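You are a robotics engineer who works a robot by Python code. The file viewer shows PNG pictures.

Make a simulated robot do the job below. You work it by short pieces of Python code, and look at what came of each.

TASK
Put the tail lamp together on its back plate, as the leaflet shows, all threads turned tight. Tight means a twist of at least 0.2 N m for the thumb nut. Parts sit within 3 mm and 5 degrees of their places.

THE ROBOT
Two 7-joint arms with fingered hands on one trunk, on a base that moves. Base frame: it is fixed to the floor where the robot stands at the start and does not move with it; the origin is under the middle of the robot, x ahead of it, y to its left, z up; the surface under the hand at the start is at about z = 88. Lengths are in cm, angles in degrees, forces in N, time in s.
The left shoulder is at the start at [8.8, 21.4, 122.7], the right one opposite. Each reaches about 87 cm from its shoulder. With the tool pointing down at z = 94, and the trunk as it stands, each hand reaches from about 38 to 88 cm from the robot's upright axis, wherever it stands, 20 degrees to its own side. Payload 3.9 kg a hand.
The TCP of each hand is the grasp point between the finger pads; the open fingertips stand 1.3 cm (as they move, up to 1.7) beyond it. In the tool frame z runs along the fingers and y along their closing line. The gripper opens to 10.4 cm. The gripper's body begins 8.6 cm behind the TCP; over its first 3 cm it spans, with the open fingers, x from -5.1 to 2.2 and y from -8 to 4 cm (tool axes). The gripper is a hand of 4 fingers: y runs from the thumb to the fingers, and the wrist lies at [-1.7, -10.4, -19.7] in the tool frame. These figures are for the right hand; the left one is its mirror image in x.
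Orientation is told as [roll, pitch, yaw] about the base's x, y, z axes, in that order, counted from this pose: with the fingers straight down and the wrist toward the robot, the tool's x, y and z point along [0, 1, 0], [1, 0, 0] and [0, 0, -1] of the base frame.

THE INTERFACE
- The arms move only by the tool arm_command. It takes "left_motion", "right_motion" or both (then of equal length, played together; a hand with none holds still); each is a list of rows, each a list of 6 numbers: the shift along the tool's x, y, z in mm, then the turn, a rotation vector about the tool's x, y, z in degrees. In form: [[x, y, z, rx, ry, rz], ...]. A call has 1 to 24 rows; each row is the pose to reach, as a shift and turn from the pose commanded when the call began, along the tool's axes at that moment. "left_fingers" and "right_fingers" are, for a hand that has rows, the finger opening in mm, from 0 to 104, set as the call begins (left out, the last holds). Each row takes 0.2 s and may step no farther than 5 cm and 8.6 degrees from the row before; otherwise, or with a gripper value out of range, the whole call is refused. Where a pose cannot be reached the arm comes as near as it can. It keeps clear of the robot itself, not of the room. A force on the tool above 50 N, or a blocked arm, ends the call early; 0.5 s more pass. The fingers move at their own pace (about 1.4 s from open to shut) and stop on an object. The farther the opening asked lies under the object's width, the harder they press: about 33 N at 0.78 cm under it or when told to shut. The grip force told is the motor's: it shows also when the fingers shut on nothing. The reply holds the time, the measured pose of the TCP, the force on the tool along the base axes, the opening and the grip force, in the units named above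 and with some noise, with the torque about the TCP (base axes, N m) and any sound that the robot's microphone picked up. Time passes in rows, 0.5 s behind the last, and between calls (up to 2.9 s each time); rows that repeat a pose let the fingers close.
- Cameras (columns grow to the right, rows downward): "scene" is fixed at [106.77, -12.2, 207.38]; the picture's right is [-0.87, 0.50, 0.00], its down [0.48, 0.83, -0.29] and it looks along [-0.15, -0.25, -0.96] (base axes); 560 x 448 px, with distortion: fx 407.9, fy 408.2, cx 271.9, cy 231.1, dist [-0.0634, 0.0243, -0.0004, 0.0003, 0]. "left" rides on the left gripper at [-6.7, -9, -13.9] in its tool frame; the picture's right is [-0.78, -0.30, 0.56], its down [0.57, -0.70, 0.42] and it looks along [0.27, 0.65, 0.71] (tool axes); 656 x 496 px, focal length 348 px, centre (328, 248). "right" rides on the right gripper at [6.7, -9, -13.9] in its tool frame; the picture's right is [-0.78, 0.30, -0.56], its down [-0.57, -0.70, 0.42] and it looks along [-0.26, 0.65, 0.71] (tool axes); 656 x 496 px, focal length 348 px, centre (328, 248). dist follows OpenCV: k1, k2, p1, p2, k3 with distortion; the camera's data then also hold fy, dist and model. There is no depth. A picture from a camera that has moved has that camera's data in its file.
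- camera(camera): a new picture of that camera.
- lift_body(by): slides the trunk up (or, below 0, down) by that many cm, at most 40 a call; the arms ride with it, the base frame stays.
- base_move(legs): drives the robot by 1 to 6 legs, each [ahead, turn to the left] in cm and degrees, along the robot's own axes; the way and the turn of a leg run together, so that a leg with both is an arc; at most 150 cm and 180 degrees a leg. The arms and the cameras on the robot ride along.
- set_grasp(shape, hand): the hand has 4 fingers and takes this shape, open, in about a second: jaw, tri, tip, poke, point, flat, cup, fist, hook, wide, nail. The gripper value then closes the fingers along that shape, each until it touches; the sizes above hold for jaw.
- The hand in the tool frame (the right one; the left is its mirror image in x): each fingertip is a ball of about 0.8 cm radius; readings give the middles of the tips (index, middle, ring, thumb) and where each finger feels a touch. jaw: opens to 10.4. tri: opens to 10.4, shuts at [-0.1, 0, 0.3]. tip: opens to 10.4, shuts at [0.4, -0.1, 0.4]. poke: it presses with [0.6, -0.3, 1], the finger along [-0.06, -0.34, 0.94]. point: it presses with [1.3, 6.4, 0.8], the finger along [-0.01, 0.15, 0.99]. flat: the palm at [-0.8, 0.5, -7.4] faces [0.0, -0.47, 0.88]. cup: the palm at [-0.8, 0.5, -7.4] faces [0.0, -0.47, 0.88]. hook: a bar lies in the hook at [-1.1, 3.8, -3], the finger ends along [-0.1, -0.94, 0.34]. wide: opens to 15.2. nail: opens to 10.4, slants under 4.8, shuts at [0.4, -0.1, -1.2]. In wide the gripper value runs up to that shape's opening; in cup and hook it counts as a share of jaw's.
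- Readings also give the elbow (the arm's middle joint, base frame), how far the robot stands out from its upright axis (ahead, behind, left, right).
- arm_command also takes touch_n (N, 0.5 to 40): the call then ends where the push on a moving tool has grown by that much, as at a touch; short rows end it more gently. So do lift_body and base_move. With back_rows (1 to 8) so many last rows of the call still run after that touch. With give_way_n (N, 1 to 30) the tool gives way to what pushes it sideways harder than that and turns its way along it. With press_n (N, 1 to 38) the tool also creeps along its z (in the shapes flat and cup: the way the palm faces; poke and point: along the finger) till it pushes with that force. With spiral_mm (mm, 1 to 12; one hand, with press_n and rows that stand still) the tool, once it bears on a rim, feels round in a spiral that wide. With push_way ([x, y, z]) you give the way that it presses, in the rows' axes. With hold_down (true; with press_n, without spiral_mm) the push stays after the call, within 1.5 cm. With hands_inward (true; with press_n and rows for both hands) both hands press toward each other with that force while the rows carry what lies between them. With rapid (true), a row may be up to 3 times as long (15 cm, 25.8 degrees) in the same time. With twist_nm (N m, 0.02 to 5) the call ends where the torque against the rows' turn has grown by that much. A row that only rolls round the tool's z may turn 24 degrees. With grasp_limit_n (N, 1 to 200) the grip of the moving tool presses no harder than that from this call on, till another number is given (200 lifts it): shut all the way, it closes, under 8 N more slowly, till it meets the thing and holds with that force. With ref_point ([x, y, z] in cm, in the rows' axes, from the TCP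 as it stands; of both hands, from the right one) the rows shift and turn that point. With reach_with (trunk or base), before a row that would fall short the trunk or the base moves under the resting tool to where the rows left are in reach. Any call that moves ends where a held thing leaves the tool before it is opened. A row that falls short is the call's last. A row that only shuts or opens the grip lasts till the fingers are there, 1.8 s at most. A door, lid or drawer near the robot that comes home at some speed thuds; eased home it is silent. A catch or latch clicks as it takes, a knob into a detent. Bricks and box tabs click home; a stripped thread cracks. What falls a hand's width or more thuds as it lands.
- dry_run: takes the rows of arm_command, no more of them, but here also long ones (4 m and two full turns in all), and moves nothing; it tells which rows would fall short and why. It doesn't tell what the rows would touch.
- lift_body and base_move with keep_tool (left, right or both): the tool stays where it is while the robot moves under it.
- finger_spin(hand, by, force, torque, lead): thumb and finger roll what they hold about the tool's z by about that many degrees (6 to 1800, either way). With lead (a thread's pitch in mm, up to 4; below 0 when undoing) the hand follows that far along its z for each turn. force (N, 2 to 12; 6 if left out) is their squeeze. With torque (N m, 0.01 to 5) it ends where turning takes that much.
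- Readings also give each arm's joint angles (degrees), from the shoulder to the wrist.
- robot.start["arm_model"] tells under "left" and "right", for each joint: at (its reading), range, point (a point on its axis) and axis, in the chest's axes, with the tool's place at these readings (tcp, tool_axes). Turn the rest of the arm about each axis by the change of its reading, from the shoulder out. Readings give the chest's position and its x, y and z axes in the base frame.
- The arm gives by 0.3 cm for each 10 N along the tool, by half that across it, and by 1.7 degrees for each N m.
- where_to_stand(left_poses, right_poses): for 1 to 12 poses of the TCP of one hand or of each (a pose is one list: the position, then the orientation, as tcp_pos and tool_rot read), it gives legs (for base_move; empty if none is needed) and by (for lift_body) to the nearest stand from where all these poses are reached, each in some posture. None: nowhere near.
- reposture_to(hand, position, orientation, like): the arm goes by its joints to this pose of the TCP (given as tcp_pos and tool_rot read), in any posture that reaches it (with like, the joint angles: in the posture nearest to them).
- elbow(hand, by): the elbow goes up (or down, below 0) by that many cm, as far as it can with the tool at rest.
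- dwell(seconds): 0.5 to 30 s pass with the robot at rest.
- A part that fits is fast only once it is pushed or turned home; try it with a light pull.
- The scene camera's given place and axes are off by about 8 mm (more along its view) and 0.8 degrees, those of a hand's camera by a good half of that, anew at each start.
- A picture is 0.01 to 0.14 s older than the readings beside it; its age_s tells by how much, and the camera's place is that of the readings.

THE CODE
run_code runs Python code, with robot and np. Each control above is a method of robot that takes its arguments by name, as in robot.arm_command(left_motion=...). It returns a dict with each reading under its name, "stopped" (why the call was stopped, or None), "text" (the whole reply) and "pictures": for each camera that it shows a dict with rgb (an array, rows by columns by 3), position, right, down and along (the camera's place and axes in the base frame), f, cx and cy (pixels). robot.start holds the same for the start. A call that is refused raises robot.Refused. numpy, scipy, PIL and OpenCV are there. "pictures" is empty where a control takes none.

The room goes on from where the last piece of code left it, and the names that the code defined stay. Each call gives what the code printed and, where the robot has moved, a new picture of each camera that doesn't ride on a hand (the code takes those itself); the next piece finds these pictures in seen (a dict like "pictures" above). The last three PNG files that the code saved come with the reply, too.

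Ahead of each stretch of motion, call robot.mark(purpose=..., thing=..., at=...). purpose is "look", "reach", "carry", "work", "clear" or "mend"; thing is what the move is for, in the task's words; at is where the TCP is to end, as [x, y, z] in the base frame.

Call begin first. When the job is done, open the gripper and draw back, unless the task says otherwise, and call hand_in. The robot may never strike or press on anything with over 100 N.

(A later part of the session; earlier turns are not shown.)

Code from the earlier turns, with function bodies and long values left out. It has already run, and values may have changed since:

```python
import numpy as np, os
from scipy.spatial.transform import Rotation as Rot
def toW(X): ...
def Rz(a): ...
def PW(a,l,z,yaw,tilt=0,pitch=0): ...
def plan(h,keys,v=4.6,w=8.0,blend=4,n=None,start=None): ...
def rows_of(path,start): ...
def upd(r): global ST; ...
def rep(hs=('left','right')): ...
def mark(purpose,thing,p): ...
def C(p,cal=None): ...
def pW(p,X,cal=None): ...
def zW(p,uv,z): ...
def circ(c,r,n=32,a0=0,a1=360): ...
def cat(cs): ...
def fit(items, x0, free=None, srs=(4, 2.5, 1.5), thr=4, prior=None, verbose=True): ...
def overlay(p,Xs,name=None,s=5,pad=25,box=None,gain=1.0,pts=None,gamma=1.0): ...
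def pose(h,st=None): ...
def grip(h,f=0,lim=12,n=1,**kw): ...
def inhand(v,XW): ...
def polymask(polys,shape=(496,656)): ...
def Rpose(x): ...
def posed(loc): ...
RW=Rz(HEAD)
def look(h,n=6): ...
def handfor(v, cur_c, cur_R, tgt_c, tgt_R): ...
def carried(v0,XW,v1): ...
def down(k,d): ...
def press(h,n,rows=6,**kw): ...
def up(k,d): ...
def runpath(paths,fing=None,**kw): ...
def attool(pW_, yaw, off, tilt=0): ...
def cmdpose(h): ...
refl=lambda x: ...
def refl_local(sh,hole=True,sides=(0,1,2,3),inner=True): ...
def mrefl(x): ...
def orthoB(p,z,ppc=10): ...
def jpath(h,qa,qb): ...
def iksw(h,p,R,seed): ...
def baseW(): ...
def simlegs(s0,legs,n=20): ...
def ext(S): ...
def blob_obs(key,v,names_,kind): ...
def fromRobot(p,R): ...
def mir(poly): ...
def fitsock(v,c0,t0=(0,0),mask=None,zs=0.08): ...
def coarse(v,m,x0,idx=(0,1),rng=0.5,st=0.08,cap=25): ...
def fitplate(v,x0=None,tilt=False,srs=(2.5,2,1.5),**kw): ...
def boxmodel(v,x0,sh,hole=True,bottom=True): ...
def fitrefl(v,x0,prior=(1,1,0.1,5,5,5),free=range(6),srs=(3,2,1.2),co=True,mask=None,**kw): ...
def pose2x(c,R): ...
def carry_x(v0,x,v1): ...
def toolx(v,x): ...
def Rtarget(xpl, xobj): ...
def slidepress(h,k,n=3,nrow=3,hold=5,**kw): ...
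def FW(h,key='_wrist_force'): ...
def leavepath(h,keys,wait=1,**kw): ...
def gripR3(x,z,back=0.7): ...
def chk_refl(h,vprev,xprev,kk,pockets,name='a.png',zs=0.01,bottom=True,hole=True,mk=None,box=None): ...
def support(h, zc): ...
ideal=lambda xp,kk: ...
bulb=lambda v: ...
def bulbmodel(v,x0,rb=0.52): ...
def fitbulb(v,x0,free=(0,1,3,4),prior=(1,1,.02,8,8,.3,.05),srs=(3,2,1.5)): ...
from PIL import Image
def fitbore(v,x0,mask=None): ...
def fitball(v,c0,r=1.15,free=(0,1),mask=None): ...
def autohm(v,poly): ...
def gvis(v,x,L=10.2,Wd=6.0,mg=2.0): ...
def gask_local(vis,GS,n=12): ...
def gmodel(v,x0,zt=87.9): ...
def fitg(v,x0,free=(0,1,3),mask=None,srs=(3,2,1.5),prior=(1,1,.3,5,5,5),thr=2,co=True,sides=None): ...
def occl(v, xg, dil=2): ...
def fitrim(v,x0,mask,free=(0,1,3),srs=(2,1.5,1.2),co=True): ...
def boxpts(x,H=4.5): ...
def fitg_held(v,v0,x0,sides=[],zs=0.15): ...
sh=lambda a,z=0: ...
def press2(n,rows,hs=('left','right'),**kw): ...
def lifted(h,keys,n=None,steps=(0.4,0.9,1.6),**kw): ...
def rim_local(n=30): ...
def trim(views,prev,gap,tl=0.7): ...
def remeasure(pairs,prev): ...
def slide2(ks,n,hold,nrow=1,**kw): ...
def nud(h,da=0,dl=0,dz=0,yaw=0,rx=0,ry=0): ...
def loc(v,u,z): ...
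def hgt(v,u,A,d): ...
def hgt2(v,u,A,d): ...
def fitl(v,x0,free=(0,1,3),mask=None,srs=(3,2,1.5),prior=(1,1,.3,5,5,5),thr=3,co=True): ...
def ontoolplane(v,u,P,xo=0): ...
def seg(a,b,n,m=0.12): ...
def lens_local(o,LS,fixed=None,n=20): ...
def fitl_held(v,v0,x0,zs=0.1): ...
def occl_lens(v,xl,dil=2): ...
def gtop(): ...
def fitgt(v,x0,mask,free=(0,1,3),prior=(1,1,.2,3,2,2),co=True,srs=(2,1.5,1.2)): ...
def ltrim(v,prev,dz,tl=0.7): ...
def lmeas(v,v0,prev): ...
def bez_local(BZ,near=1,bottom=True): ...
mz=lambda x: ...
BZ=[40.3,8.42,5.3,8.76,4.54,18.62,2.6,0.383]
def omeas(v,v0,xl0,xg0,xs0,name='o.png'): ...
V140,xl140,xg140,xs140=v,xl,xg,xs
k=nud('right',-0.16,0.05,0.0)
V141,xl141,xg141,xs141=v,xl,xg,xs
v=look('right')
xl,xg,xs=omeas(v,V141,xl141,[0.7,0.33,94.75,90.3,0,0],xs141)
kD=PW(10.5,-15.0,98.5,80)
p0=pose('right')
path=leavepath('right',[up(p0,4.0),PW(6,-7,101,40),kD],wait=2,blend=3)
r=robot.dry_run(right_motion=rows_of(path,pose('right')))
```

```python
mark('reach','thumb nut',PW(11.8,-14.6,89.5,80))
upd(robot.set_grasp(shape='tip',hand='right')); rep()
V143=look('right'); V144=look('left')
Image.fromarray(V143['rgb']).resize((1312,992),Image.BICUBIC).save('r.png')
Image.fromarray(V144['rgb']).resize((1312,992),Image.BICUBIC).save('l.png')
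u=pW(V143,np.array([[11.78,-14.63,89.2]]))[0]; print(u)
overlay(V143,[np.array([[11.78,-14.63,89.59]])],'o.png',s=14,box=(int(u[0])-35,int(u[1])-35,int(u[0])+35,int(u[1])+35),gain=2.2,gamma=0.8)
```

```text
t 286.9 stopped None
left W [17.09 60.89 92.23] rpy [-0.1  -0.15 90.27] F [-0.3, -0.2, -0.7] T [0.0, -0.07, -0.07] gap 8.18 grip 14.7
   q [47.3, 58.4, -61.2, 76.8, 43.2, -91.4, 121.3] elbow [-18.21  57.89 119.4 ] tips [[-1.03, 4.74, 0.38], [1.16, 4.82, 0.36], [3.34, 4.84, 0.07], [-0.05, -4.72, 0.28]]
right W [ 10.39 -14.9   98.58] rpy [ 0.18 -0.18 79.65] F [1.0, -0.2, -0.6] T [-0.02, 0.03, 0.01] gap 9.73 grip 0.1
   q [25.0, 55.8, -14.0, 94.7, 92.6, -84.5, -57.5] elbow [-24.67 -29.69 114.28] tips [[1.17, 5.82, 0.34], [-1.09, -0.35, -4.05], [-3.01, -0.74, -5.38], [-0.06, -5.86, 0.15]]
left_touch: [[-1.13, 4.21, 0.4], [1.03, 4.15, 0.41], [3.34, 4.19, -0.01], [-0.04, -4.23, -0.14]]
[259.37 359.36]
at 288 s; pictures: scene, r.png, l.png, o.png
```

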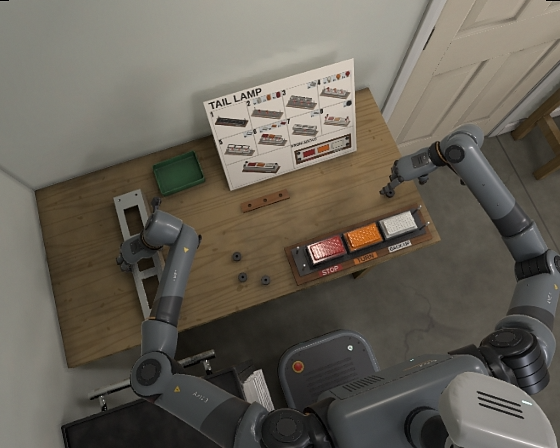

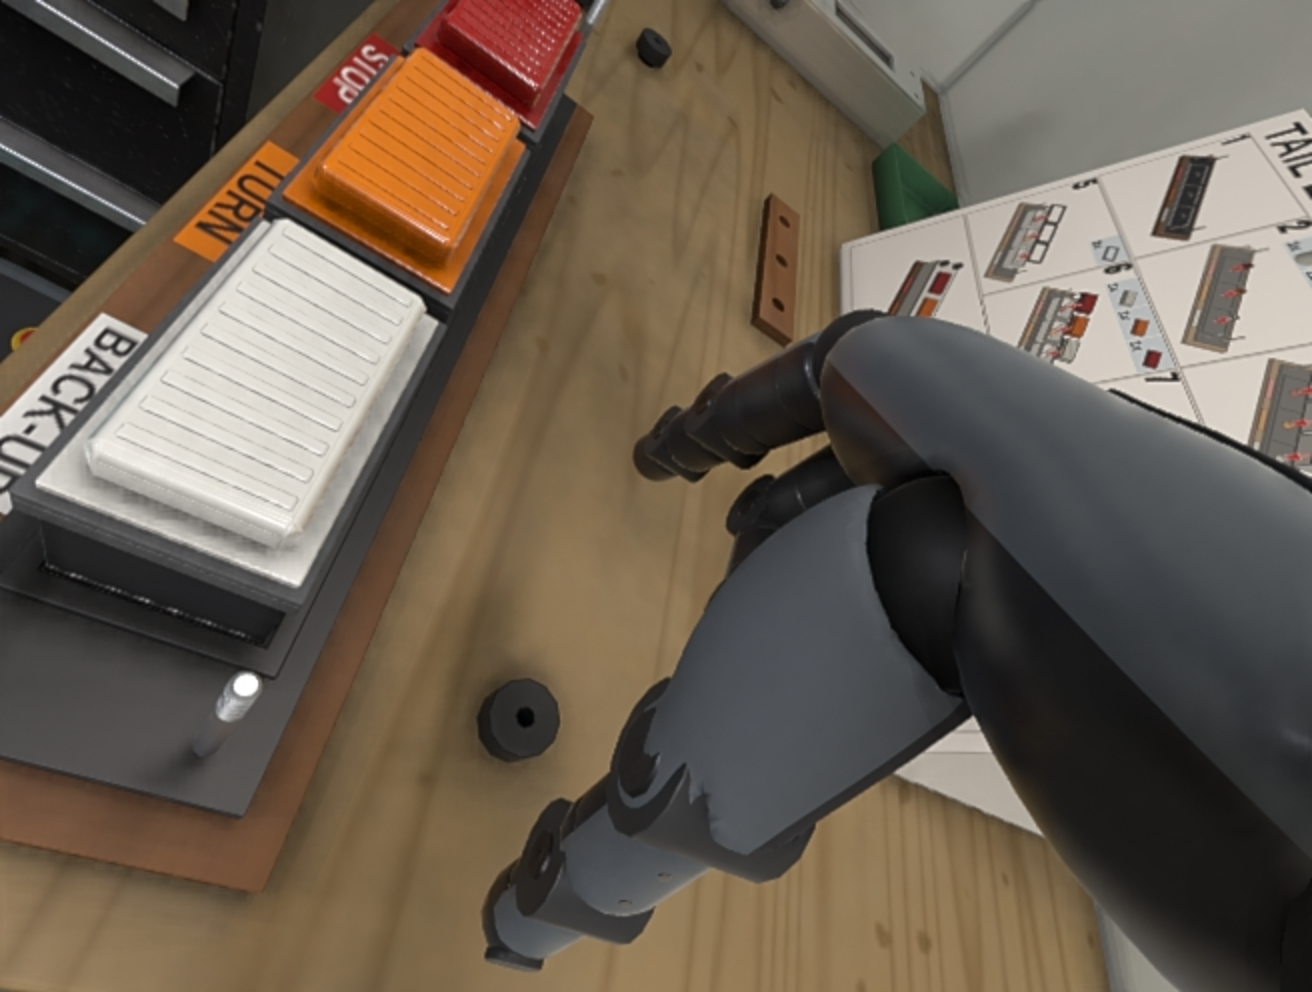

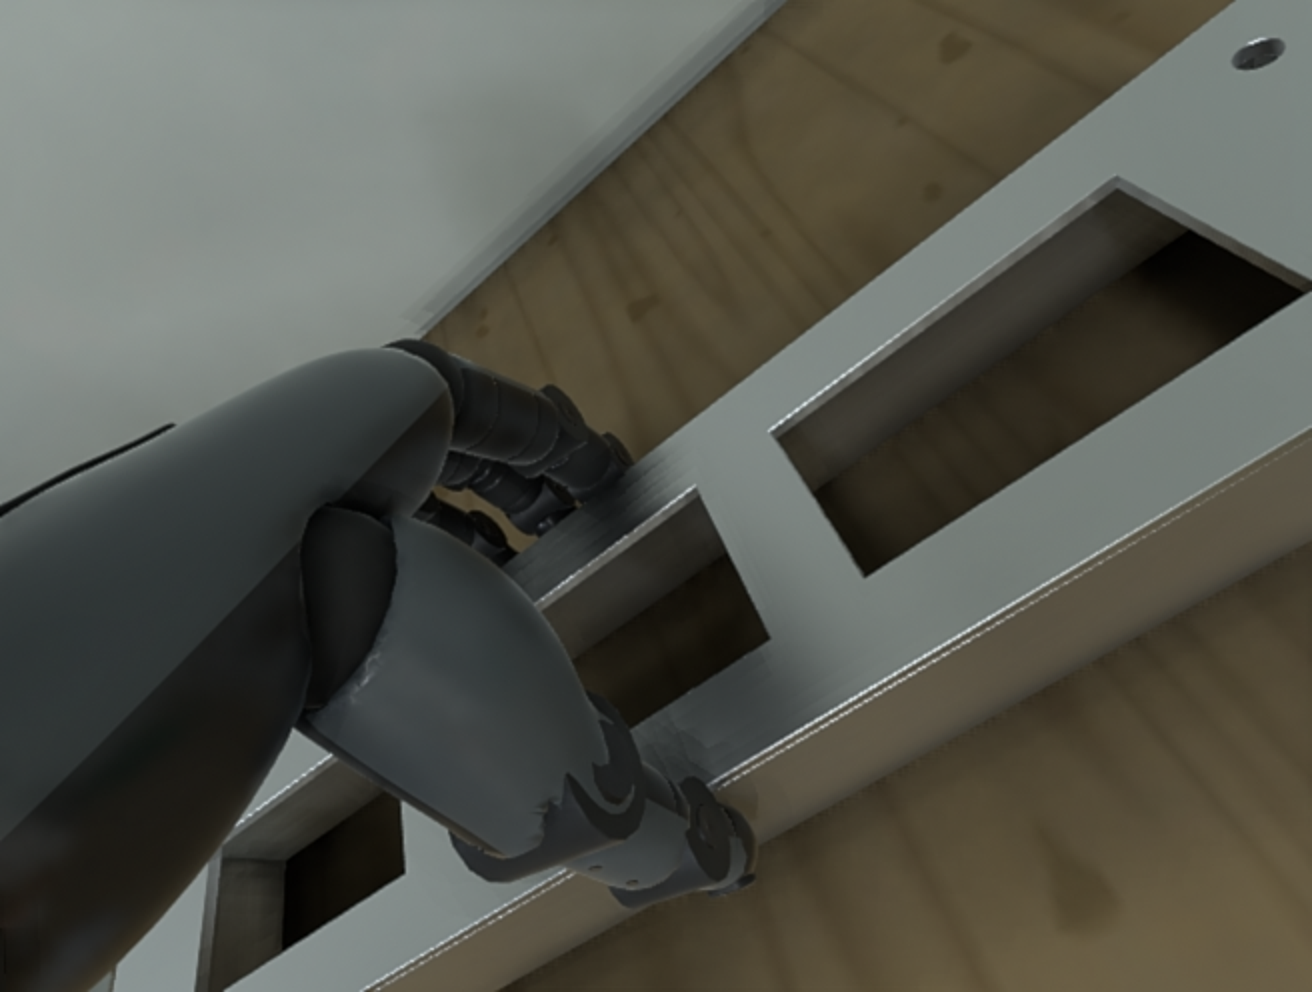

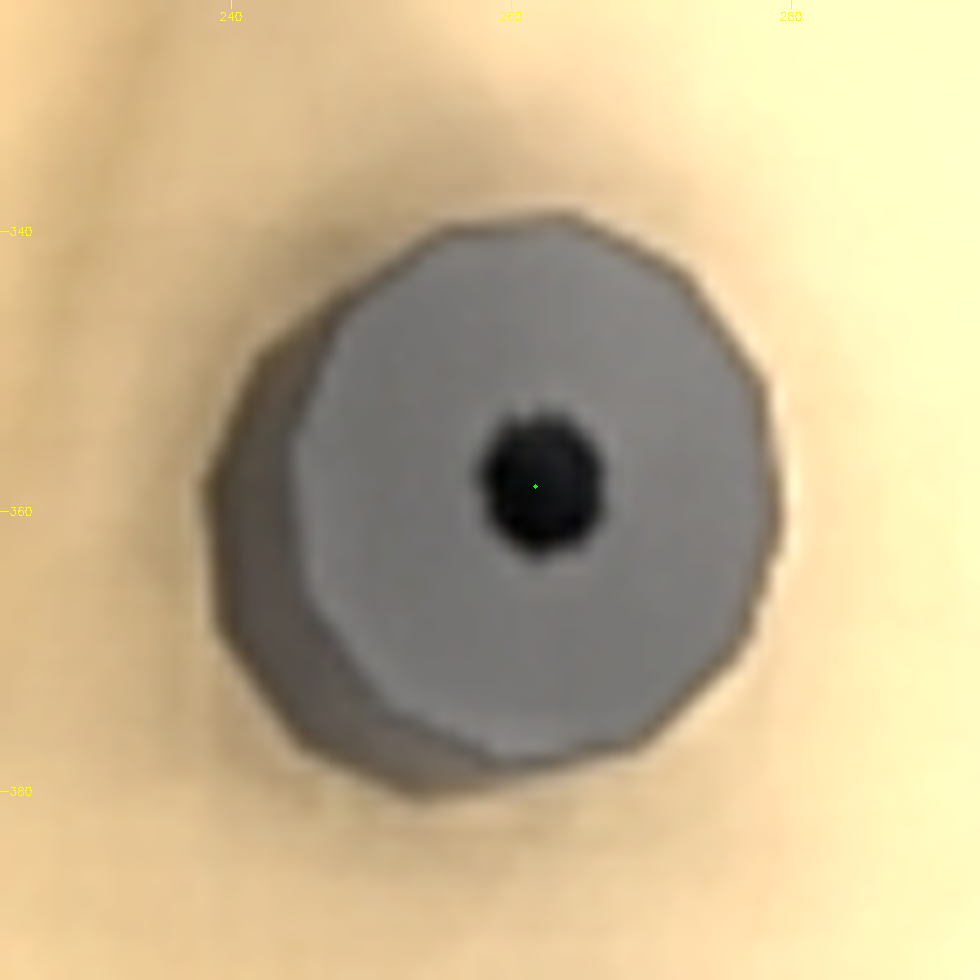

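```python
v=V143
vs=[(255.3,339.6),(264.3,338.4),(272.7,342.5),(278.2,350.9),(279.6,360.7),(276.7,370),(269.3,377),(259.6,377.8),(251,373.5),(245.3,365.6),(244.5,355.5),(247.8,345.7)]
P=np.array([zW(v,p,89.59) for p in vs]); c=P.mean(0); print(c,zW(v,(262.2,358.1),89.59)); d=P-c
print(np.round(np.hypot(d[:,0],d[:,1]),2),np.round(np.degrees(np.arctan2(d[:,1],d[:,0])),1))
for top,bot in (((251,373.5),(244.8,376.8)),((245.3,365.6),(239,368.3)),((244.5,355.5),(238,358.5)),((259.6,377.8),(253.5,380.7))):
    T=zW(v,top,89.59); zs=np.arange(87.5,89.6,0.02); e=[np.linalg.norm(pW(v,np.array([[T[0],T[1],z]]))[0]-bot) for z in zs]; print(zs[np.argmin(e)],min(e))
```

```text
[ 11.81 -14.59  89.59] [ 11.81 -14.61  89.59]
[1.33 1.35 1.35 1.33 1.33 1.34 1.35 1.31 1.31 1.33 1.3  1.32] [ 129.8   99.8   69.8   39.     9.5  -19.7  -51.2  -82.2 -111.9 -140.1 -168.9  160.5]
88.4999999999998 0.7396598831054118
88.5199999999998 0.16452832503656473
88.4799999999998 0.28668214821027466
88.55999999999979 0.6249052975438495
at 288 s; pictures: none, as the robot has not moved
```

```python
HJ=polymask([[(0,252),(85,207),(92,210),(195,165),(227,169),(278,187),(315,212),(324,230),(264,283),(293,328),(302,343),(325,367),(342,382),(360,385),(385,420),(381,450),(312,459),(298,448),(280,442),(240,448),(219,422),(152,372),(64,478),(44,496),(0,496)]])
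v=V144; v['mask']=HJ
mb=posed(bez_local(BZ,near=-1,bottom=True))
x0=coarse(v,mb,[16.153,60.938,93.42,0.41,0,0])
xz144=fit([(v,mb)],x0,free=range(6),srs=(3,2,1.5),thr=3,prior=(.5,.5,.15,2,1,1))
print(inhand(v,xz144[:3]))
overlay(v,[mb(xz144)[0]],'l.png',s=2,box=(0,0,656,496),gain=1.5,gamma=0.8)
v=V143; z=np.zeros((496,656),bool)
ms=[]
for l0 in (-10.65,0.33):
    x,m=fitl(v,[0.6,l0,94.95,90.2,0,0],mask=z,free=range(6),prior=(.5,.5,.3,2,2,2),srs=(2,1.5,1.2)); ms.append(m(x)[0])
overlay(v,ms,'o.png',s=3.6,box=(0,0,320,330),gain=1.2,gamma=0.8)
```

```text
fit [16.17, 60.952, 93.35, 0.549, -0.328, -0.006] n [196] med px 0.15
[[ 0.91  0.06 -1.12]]
fit [0.681, -10.467, 95.117, 89.752, -0.487, 0.384] n [167] med px 0.13
fit [0.61, 0.504, 95.183, 90.289, -0.516, 0.128] n [167] med px 0.07
at 288 s; pictures: l.png, o.png
```

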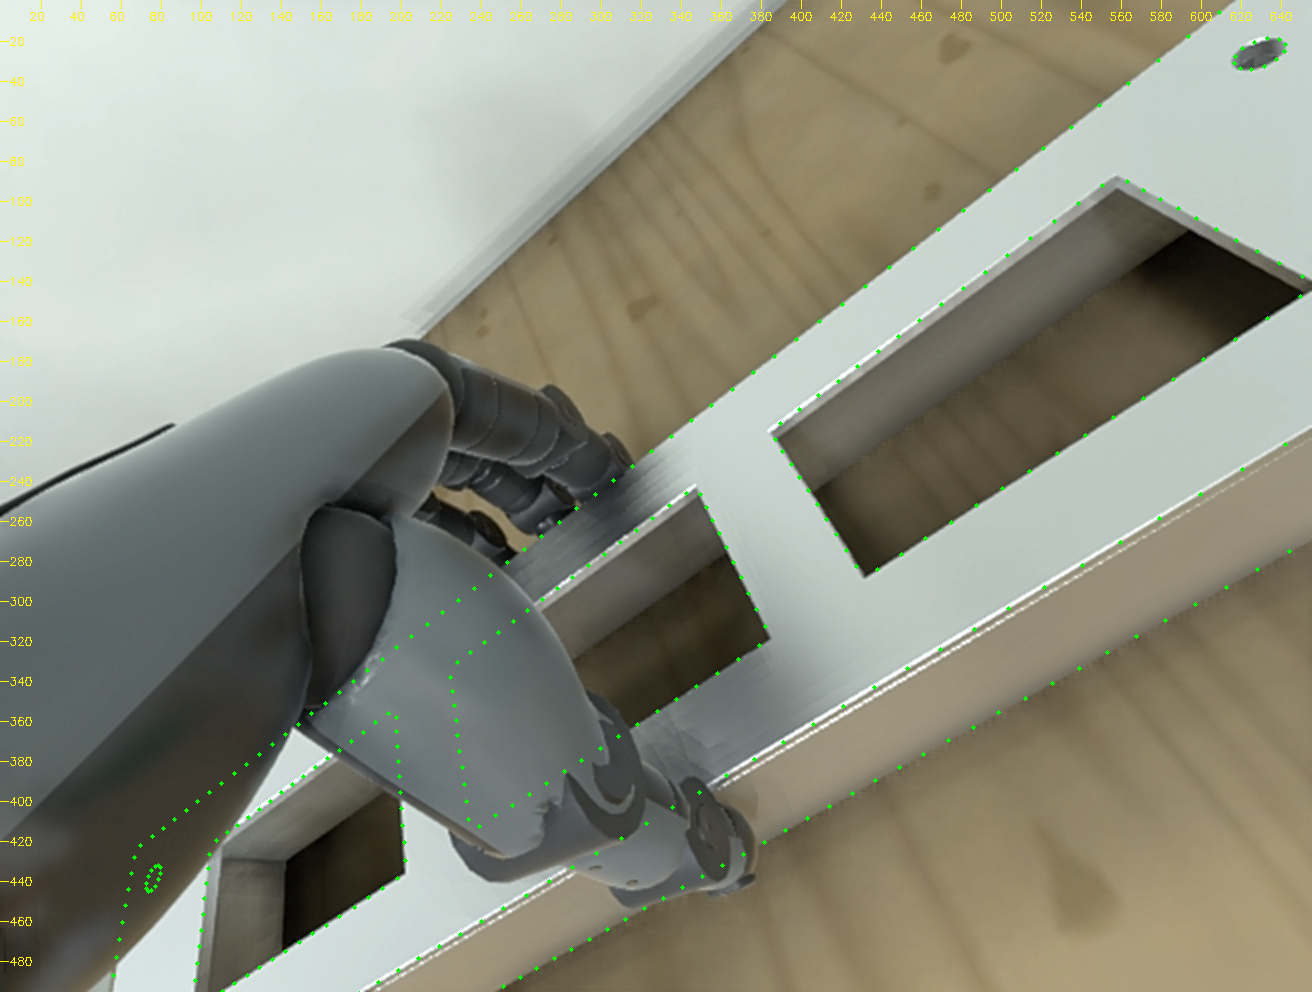

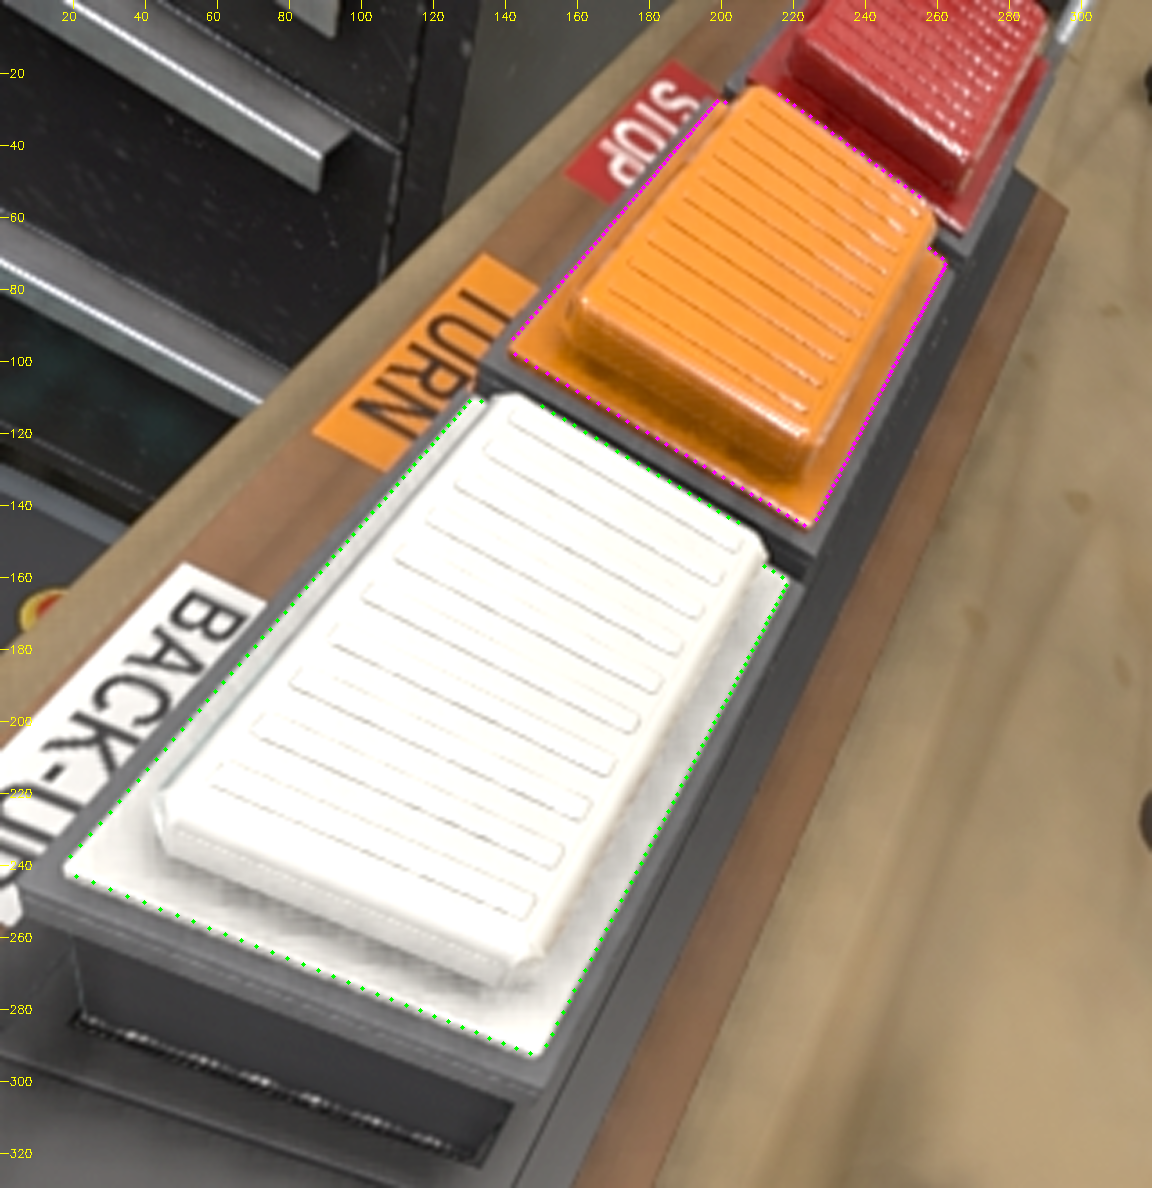

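```python
def nutpose(h,c,yaw,ztop=89.59):
    s=1 if h=='right' else -1
    return attool((c[0],c[1],ztop-0.48),yaw,(s*0.4,-0.05,0.34))
kD=nutpose('right',(11.81,-14.60),72.6)
kL=PW(15.5,59,101.5,87)
pl=lifted('left',[up(pose('left'),6),kL],steps=(0.3,0.8,1.6),blend=2)
pr=plan('right',[up(kD,3.5),kD],v=2.5,n=len(pl),blend=2)
print(len(pl),len(pr))
print(robot.dry_run(left_motion=rows_of(pl,pose('left')),right_motion=rows_of(pr,pose('right')))['text'])
mark('carry','bezel',kL)
runpath({'left':pl,'right':pr},{'right':40}); rep()
V145=look('right'); V146=look('left'); V146['mask']=HJ
def carryx(v0,x0,v):
    c=np.ravel(carried(v0,x0[:3],v)); D=RW.T@v['tcp'][1]@v0['tcp'][1].T@RW; Rm=D@Rpose(x0)
    yaw=np.degrees(np.arctan2(Rm[1,0],Rm[0,0])); rv=np.degrees(Rot.from_matrix(Rm@Rz(-yaw)).as_rotvec())
    return np.array([*c,yaw,rv[0],rv[1]])
x0=carryx(V144,xz144,V146); print(x0)
xz146=fit([(V146,mb)],x0,free=range(6),srs=(4,3,2,1.5),thr=3,prior=(.5,.5,.3,2,2,2)); print(inhand(V146,xz146[:3]))
overlay(V146,[mb(xz146)[0]],'l.png',s=1.6,box=(0,0,656,496),gain=1.5,gamma=0.8)
overlay(V145,[np.array([[11.81,-14.60,89.59]]),circ([11.81,-14.6,89.59],1.33,12,9.6,369.6)[0]],'o.png',s=6,box=(220,230,400,420),gain=2.2,gamma=0.8)
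```

```text
7 7
every row is in reach
left fingertips at the last pose, as now bent (base frame): [[129.4, -54.4, 101.2], [130.0, -52.3, 101.2], [130.6, -50.0, 101.5], [120.6, -51.1, 101.3]]
right fingertips at the last pose, as now bent (base frame): [[58.9, -36.7, 89.1], [52.4, -35.8, 94.1], [51.2, -37.4, 94.9], [47.9, -32.2, 89.4]]
t 292.3 stopped None
left W [ 15.71  58.99 101.59] rpy [-0.24 -0.05 87.43] F [-0.1, 0.0, -2.8] T [-0.04, 0.0, -0.03] gap 8.06 grip 15.0
   q [49.7, 67.6, -56.0, 92.5, 48.1, -101.2, 120.0] elbow [-19.69  60.31 123.07] tips [[-1.03, 4.74, 0.38], [1.16, 4.82, 0.36], [3.45, 4.82, 0.14], [-0.05, -4.72, 0.28]]
right W [ 12.27 -14.86  89.53] rpy [-0.15  0.33 72.75] F [-0.6, -0.7, 0.6] T [0.0, -0.03, 0.03] gap 3.94 grip 0.0
   q [23.7, 49.3, -19.4, 86.0, 84.6, -74.7, -59.5] elbow [-24.37 -27.46 111.31] tips [[0.91, 2.49, 0.45], [-1.02, -0.32, -4.53], [-3.01, -0.74, -5.38], [-0.03, -2.66, 0.26]]
left_touch: [[-1.07, 4.26, 0.4], [1.13, 4.27, 0.38], [3.41, 4.16, 0.1], [-0.09, -4.2, -0.02]]
left joints allow a turn about the tool's z of: [190.0, -80.0]
right joints allow a turn about the tool's z of: [250.0, -130.0]
[ 14.8   59.1  102.7   -2.29  -0.43  -0.13]
fit [14.773, 59.1, 102.679, -2.32, -0.765, -1.012] n [197] med px 0.14
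[[ 0.94  0.06 -1.1 ]]
at 292 s; pictures: scene, l.png, o.png
```

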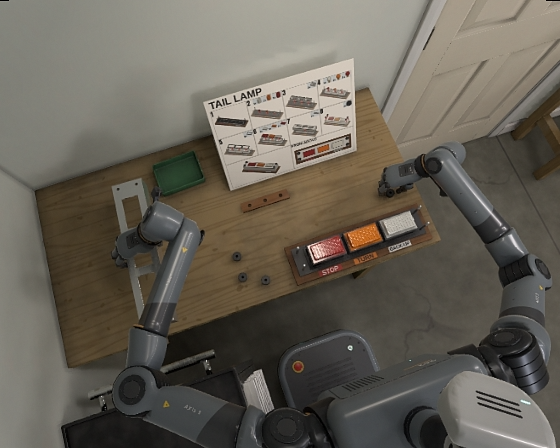

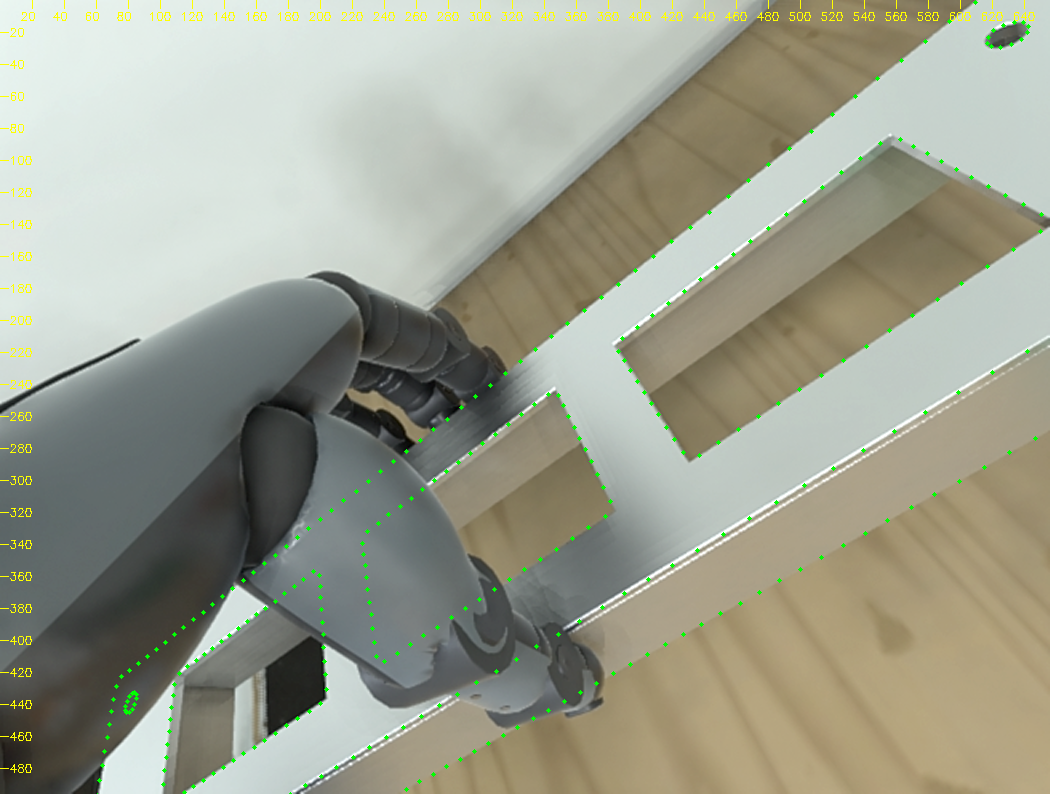

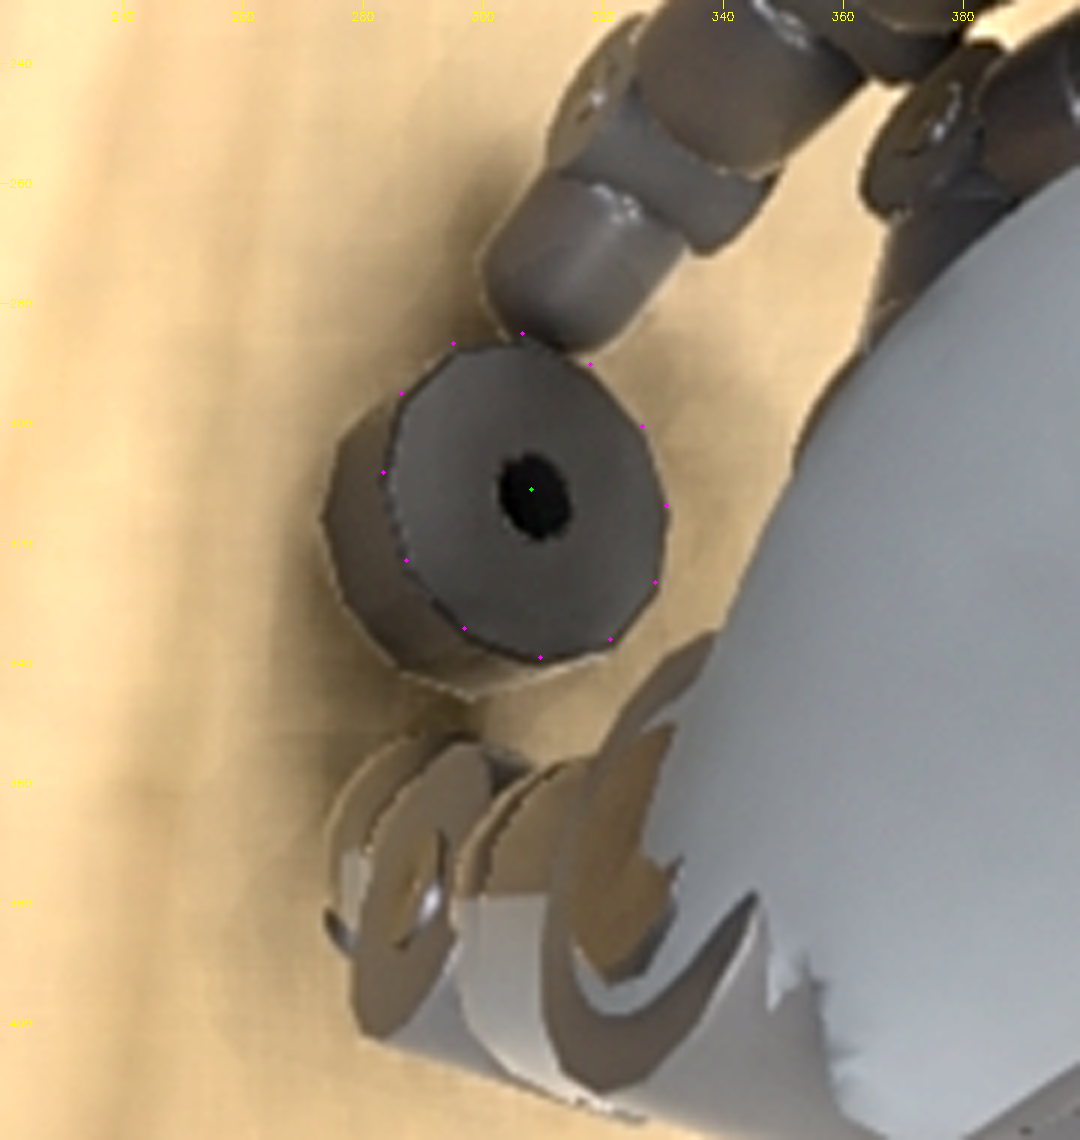

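```python
NR,NT,NH=1.33,1.08,0.34
def nut_local(o):
    # o: camera position in the nut's frame
    V=np.array([[NR*np.cos(t),NR*np.sin(t),0] for t in np.radians(np.arange(12)*30)]); cs=[circ([0,0,0],NH,16)]
    vis=[]
    for i in range(12):
        a,b=V[i],V[(i+1)%12]; cs.append(seg(a,b,4,0.12)); m=(a+b)/2; n=m/np.linalg.norm(m)
        s=(np.array(o)-m)@n/np.linalg.norm(o-m); vis.append(s)
        if s>0.12: cs.append(seg(a-[0,0,NT],b-[0,0,NT],4,0.12))
    return cat(cs)
def fitn(v,x0,mask=None,free=range(6),prior=(.5,.5,.15,15,3,3),co=True,srs=(3,2,1.5),thr=2):
    keep=v.get('mask'); v['mask']=mask
    m=posed(nut_local(Rpose(x0).T@(toW(C(v)['position'])-np.array(x0[:3]))))
    if co: x0=coarse(v,m,x0,rng=0.4,st=0.05)
    x=fit([(v,m)],x0,free=free,srs=srs,thr=thr,prior=prior); v['mask']=keep; return x,m
x,m=fitn(V145,[11.81,-14.6,89.59,9.6,0,0]); print(inhand(V145,x[:3]-[0,0,0.48]))
mark('reach','thumb nut',pose('right'))
grip('right',0,6); rep('right')
V147=look('right'); xn147,m=fitn(V147,x); print(inhand(V147,xn147[:3]))
overlay(V147,[m(xn147)[0]],'o.png',s=6,box=(220,230,400,420),gain=2.2,gamma=0.8)
```

```text
fit [11.794, -14.698, 89.699, 8.423, -1.123, 0.901] n [80] med px 0.16
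[[0.5  0.01 0.31]]
t 294.0 stopped None
right W [ 12.25 -14.87  89.57] rpy [-0.18  0.35 72.73] F [-0.3, -0.7, 0.2] T [-0.01, 0.03, -0.03] gap 2.27 grip 6.1
   q [23.7, 49.3, -19.4, 86.0, 84.6, -74.7, -59.5] elbow [-24.4  -27.56 111.35] tips [[0.79, 1.66, 0.33], [-1.12, -0.28, -4.9], [-2.95, -0.77, -5.84], [-0.09, -2.07, 0.2]]
left_mean force: [0.13, -0.05, -2.38]
left_touch: [[-1.11, 4.2, 0.38], [1.06, 4.19, 0.35], [3.41, 4.22, 0.02], [0.03, -4.1, -0.05]]
right_mean force: [0.12, 0.14, 0.02]
right_touch: [[0.67, 1.19, 0.4], -, -, [0.05, -1.25, 0.22]]
right joints allow a turn about the tool's z of: [250.0, -130.0]
fit [11.805, -14.863, 89.696, 13.231, -3.261, -0.688] n [79] med px 0.22
[[ 0.43 -0.12 -0.12]]
at 294 s; pictures: scene, o.png
```

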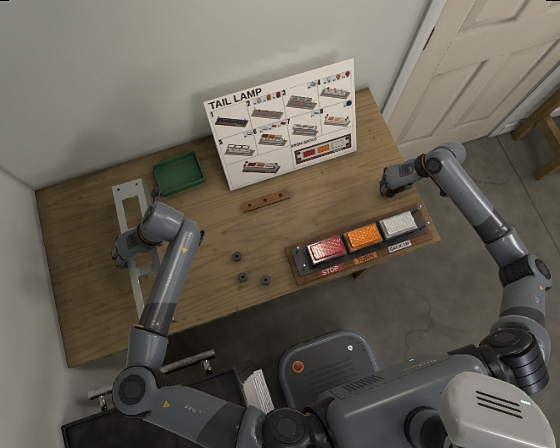

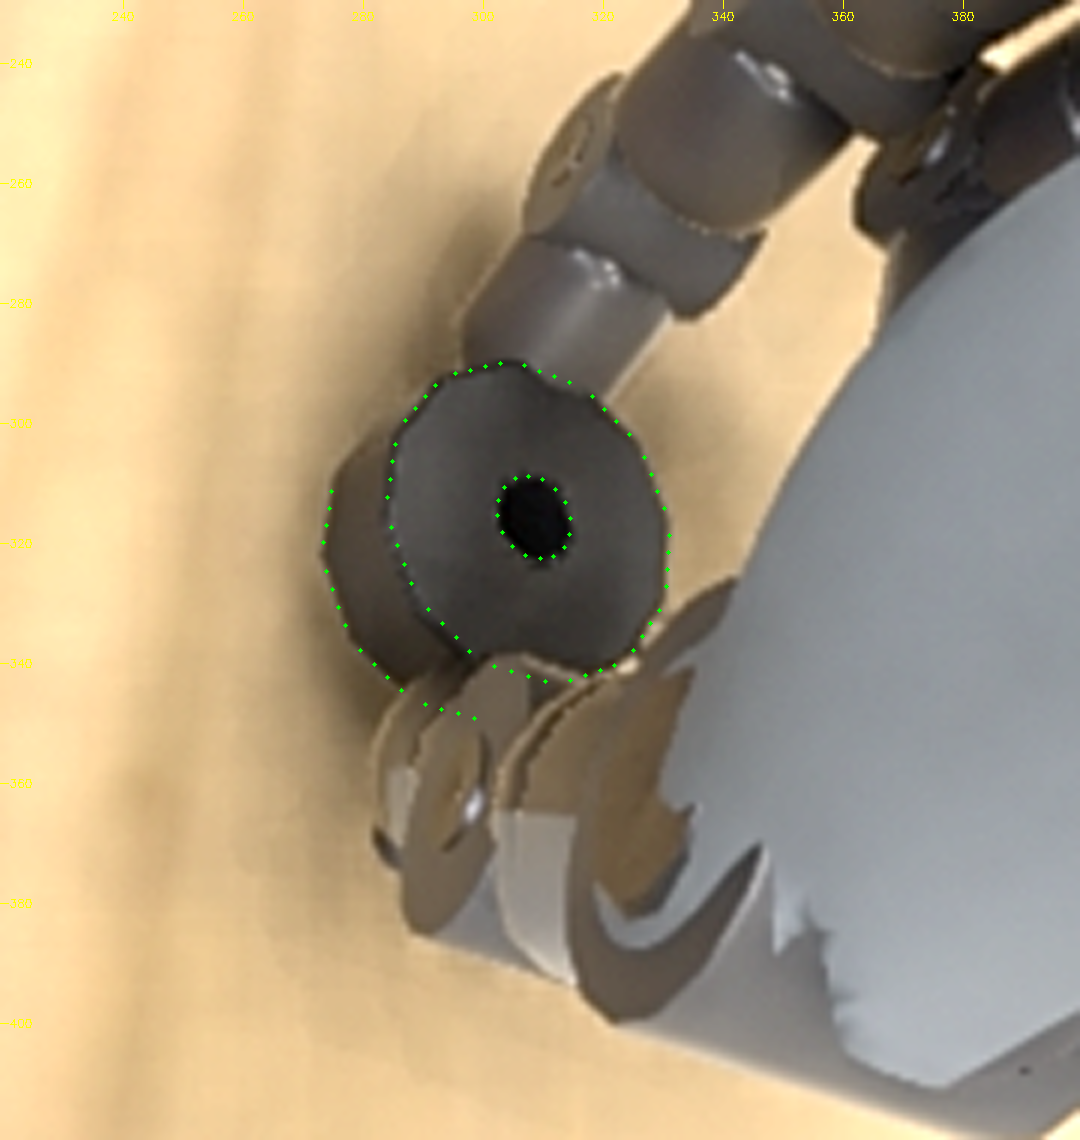

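```python
STUD=np.array([[-1.96,19.06,96.75],[3.22,19.02,96.75],[-2.01,-18.22,96.75],[3.16,-18.17,96.75]])
def simview(v0,k):
    tp,tR=v0['tcp']; D=k[1]@tR.T; v=dict(v0); v['tcp']=k
    v['position']=k[0]+D@(np.array(v0['position'])-tp)
    for a in ('right','down','along'): v[a]=D@np.array(v0[a])
    for a in list(v):
        if a.startswith('_'): v.pop(a)
    return v
for c in [(7,-27,100,80),(7,-27,100,95),(7,-26,101,110),(8,-24,101,110),(9,-22,101,90)]:
    v=simview(V147,PW(*c)); print(c,'cam',np.round(toW(C(v)['position']),1),np.round(pW(v,STUD)).tolist())
Image.fromarray(V147['rgb']).resize((1312,992),Image.BICUBIC).save('r.png')
```

```text
(7, -27, 100, 80) cam [ -0.5 -34.1 113.8] [[307.0, -43.0], [341.0, -12.0], [188.0, 145.0], [264.0, 188.0]]
(7, -27, 100, 95) cam [  1.6 -35.8 113.8] [[382.0, 23.0], [408.0, 52.0], [238.0, 147.0], [297.0, 199.0]]
(7, -26, 101, 110) cam [  4.1 -35.9 114.8] [[435.0, 93.0], [456.0, 121.0], [266.0, 172.0], [311.0, 228.0]]
(8, -24, 101, 110) cam [  5.1 -33.9 114.8] [[426.0, 89.0], [448.0, 118.0], [237.0, 169.0], [285.0, 229.0]]
(9, -22, 101, 90) cam [  2.8 -30.3 114.8] [[333.0, 7.0], [364.0, 38.0], [140.0, 179.0], [220.0, 234.0]]
at 294 s; pictures: r.png
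```

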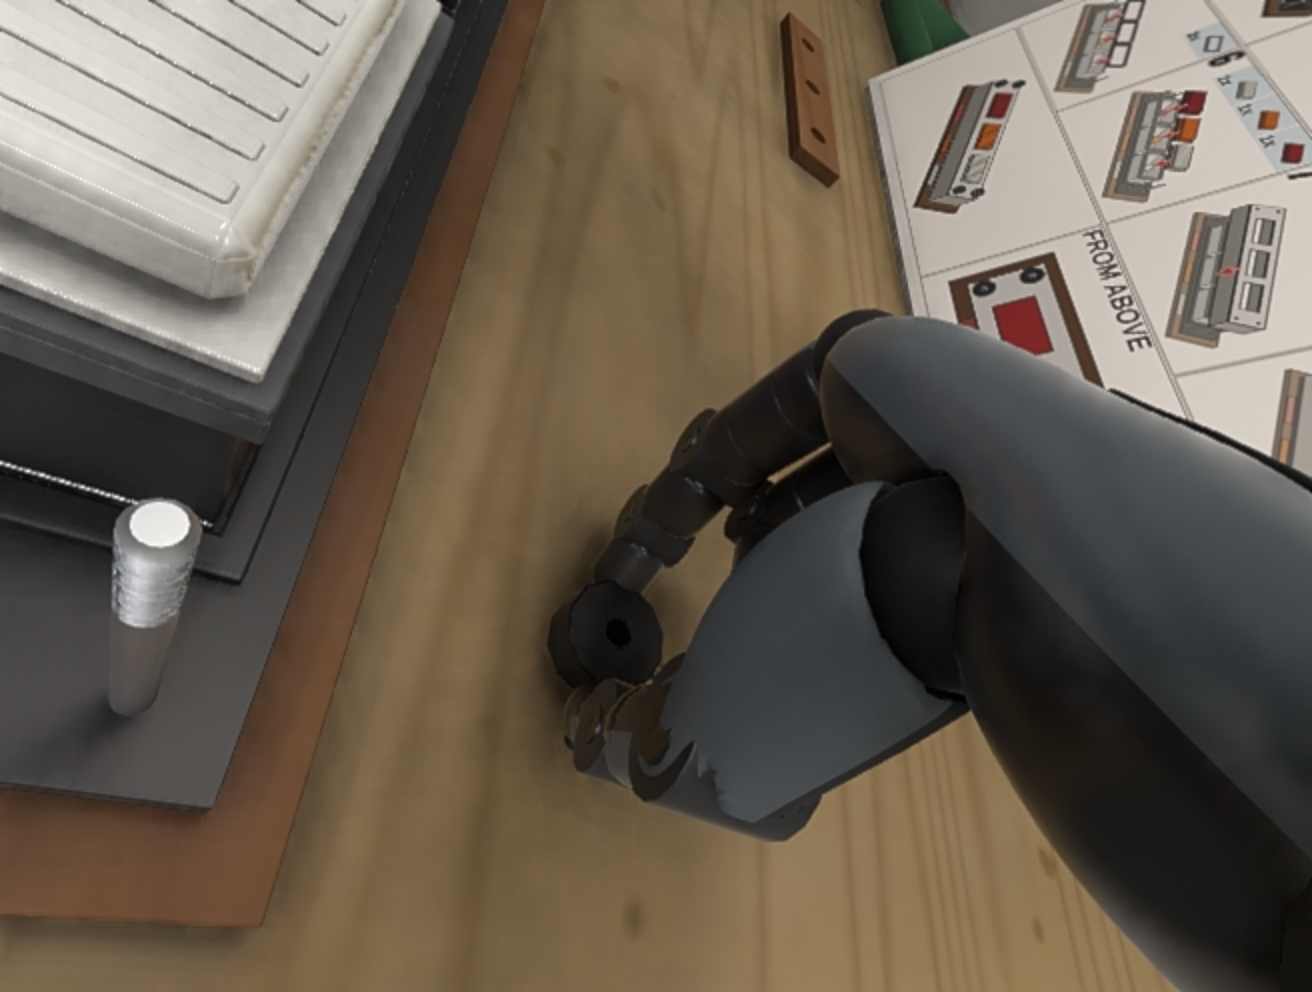

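```python
overlay(V147,[np.zeros((1,3))],'o.png',s=12,box=(40,235,115,335),gain=1.0,gamma=1.2)
kH=handfor(V146,xz146[:3],Rpose(xz146),[0.6,0.42,105.3],Rpose([0,0,0,-90.1,0,0]))
print(toW(kH[0]))
pl=plan('left',[PW(11,50,104,72),PW(4,25,104.5,25),kH],blend=8,v=4.2,w=7)
kW=PW(7,-26.5,100,92)
pr=lifted('right',[up(pose('right'),6),kW],steps=(0.5,1.2,2.2),blend=4,n=8)
print(len(pl),len(pr))
pr=pr+[pr[-1]]*(len(pl)-len(pr))
print(robot.dry_run(left_motion=rows_of(pl,pose('left')),right_motion=rows_of(pr,pose('right')))['text'])
```

```text
[  0.54  -0.5  104.19]
17 11
every row is in reach
left fingertips at the last pose, as now bent (base frame): [[67.6, -30.4, 103.9], [69.7, -31.0, 104.0], [72.0, -31.4, 104.3], [70.5, -21.3, 103.9]]
right fingertips at the last pose, as now bent (base frame): [[44.5, -27.2, 99.5], [42.3, -28.7, 105.0], [41.6, -30.6, 105.7], [40.8, -27.5, 99.7]]
at 294 s; pictures: scene, o.png
```

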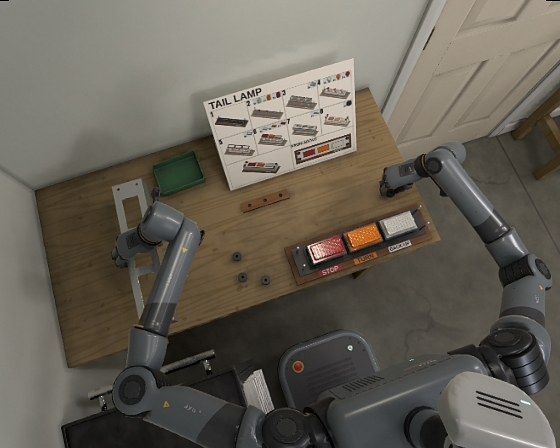

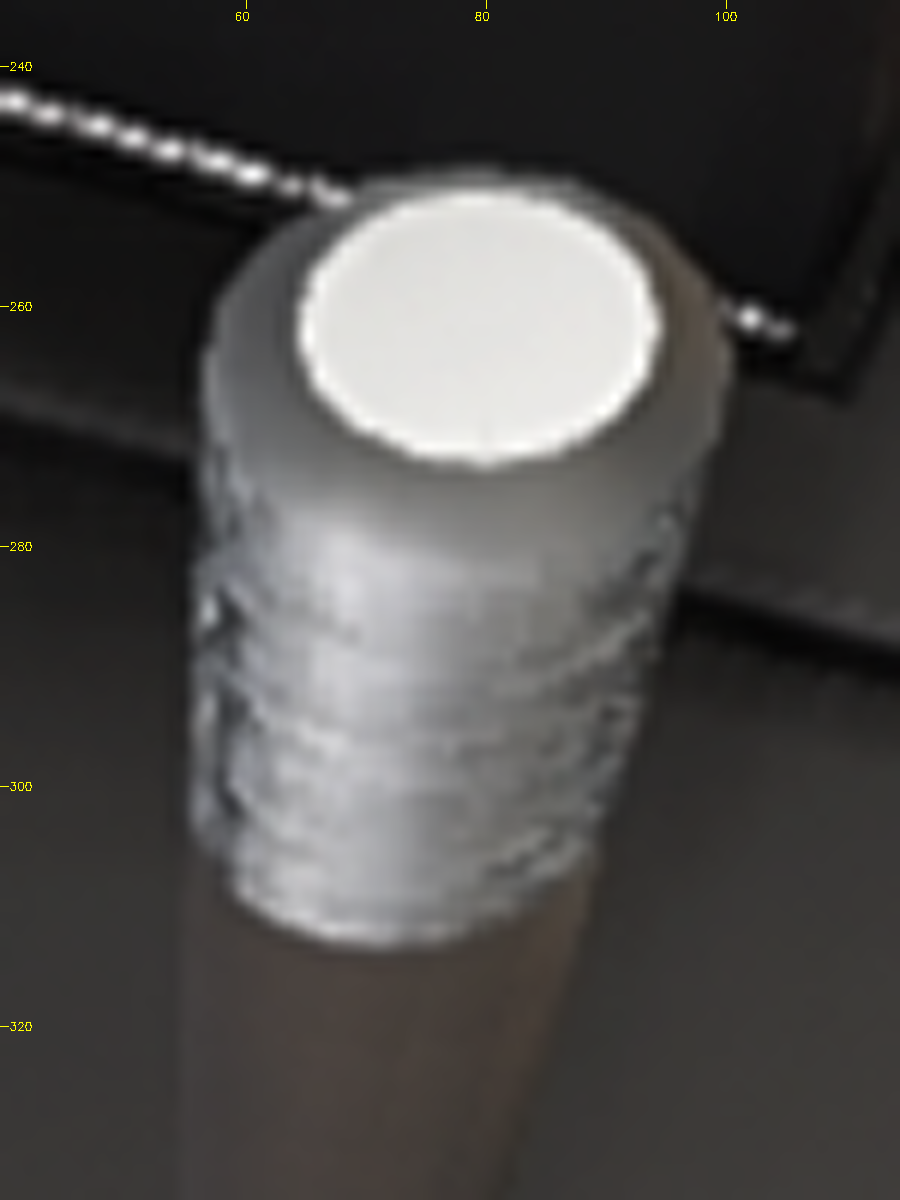

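```python
mark('carry','bezel',kH)
runpath({'left':pl+[pl[-1]],'right':pr}); rep()
V148=look('right'); V149=look('left'); V149['mask']=HJ
x0=carryx(V146,xz146,V149); print(x0)
xz149=fit([(V149,mb)],x0,free=range(6),srs=(4,3,2,1.5),thr=3,prior=(.5,.5,.3,2,2,2)); print(inhand(V149,xz149[:3]))
overlay(V149,[mb(xz149)[0],STUD],'l.png',s=2,box=(0,0,656,496),gain=1.3,gamma=0.8)
overlay(V148,[mb(xz149)[0],STUD],'r.png',s=2,box=(0,0,656,496),gain=1.3,gamma=0.8)
```

```text
t 298.1 stopped None
left W [  0.3   -0.46 104.23] rpy [ 0.84 -0.68 -0.36] F [-0.4, 0.5, -1.9] T [-0.01, 0.0, -0.01] gap 8.06 grip 12.8
   q [72.9, 15.8, -77.8, 109.8, 35.9, -101.2, 102.1] elbow [ -8.    35.76 120.25] tips [[-1.03, 4.74, 0.38], [1.16, 4.82, 0.36], [3.44, 4.79, -0.01], [-0.08, -4.8, 0.34]]
right W [  6.84 -26.47  99.78] rpy [ 0.15 -0.08 92.22] F [-0.7, 0.9, 0.0] T [0.02, -0.03, 0.0] gap 2.27 grip 5.6
   q [24.4, 62.7, -8.3, 82.0, 101.3, -98.8, -81.0] elbow [-25.75 -31.77 117.37] tips [[0.79, 1.66, 0.33], [-1.14, -0.22, -5.73], [-2.98, -0.45, -6.51], [-0.01, -1.96, 0.29]]
left_touch: [[-1.06, 4.18, 0.36], [1.15, 4.24, 0.41], [3.35, 4.11, 0.04], [0.04, -4.21, -0.05]]
right_touch: [[0.74, 1.1, 0.32], -, -, [0.09, -1.38, 0.26]]
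left joints allow a turn about the tool's z of: [220.0, -70.0]
right joints allow a turn about the tool's z of: [230.0, -110.0]
[  0.35   0.46 105.34 -90.1    0.04   0.08]
fit [0.362, 0.435, 105.307, -90.053, 0.167, 0.199] n [197] med px 0.14
[[ 0.91  0.07 -1.07]]
at 298 s; pictures: scene, l.png, r.png
```

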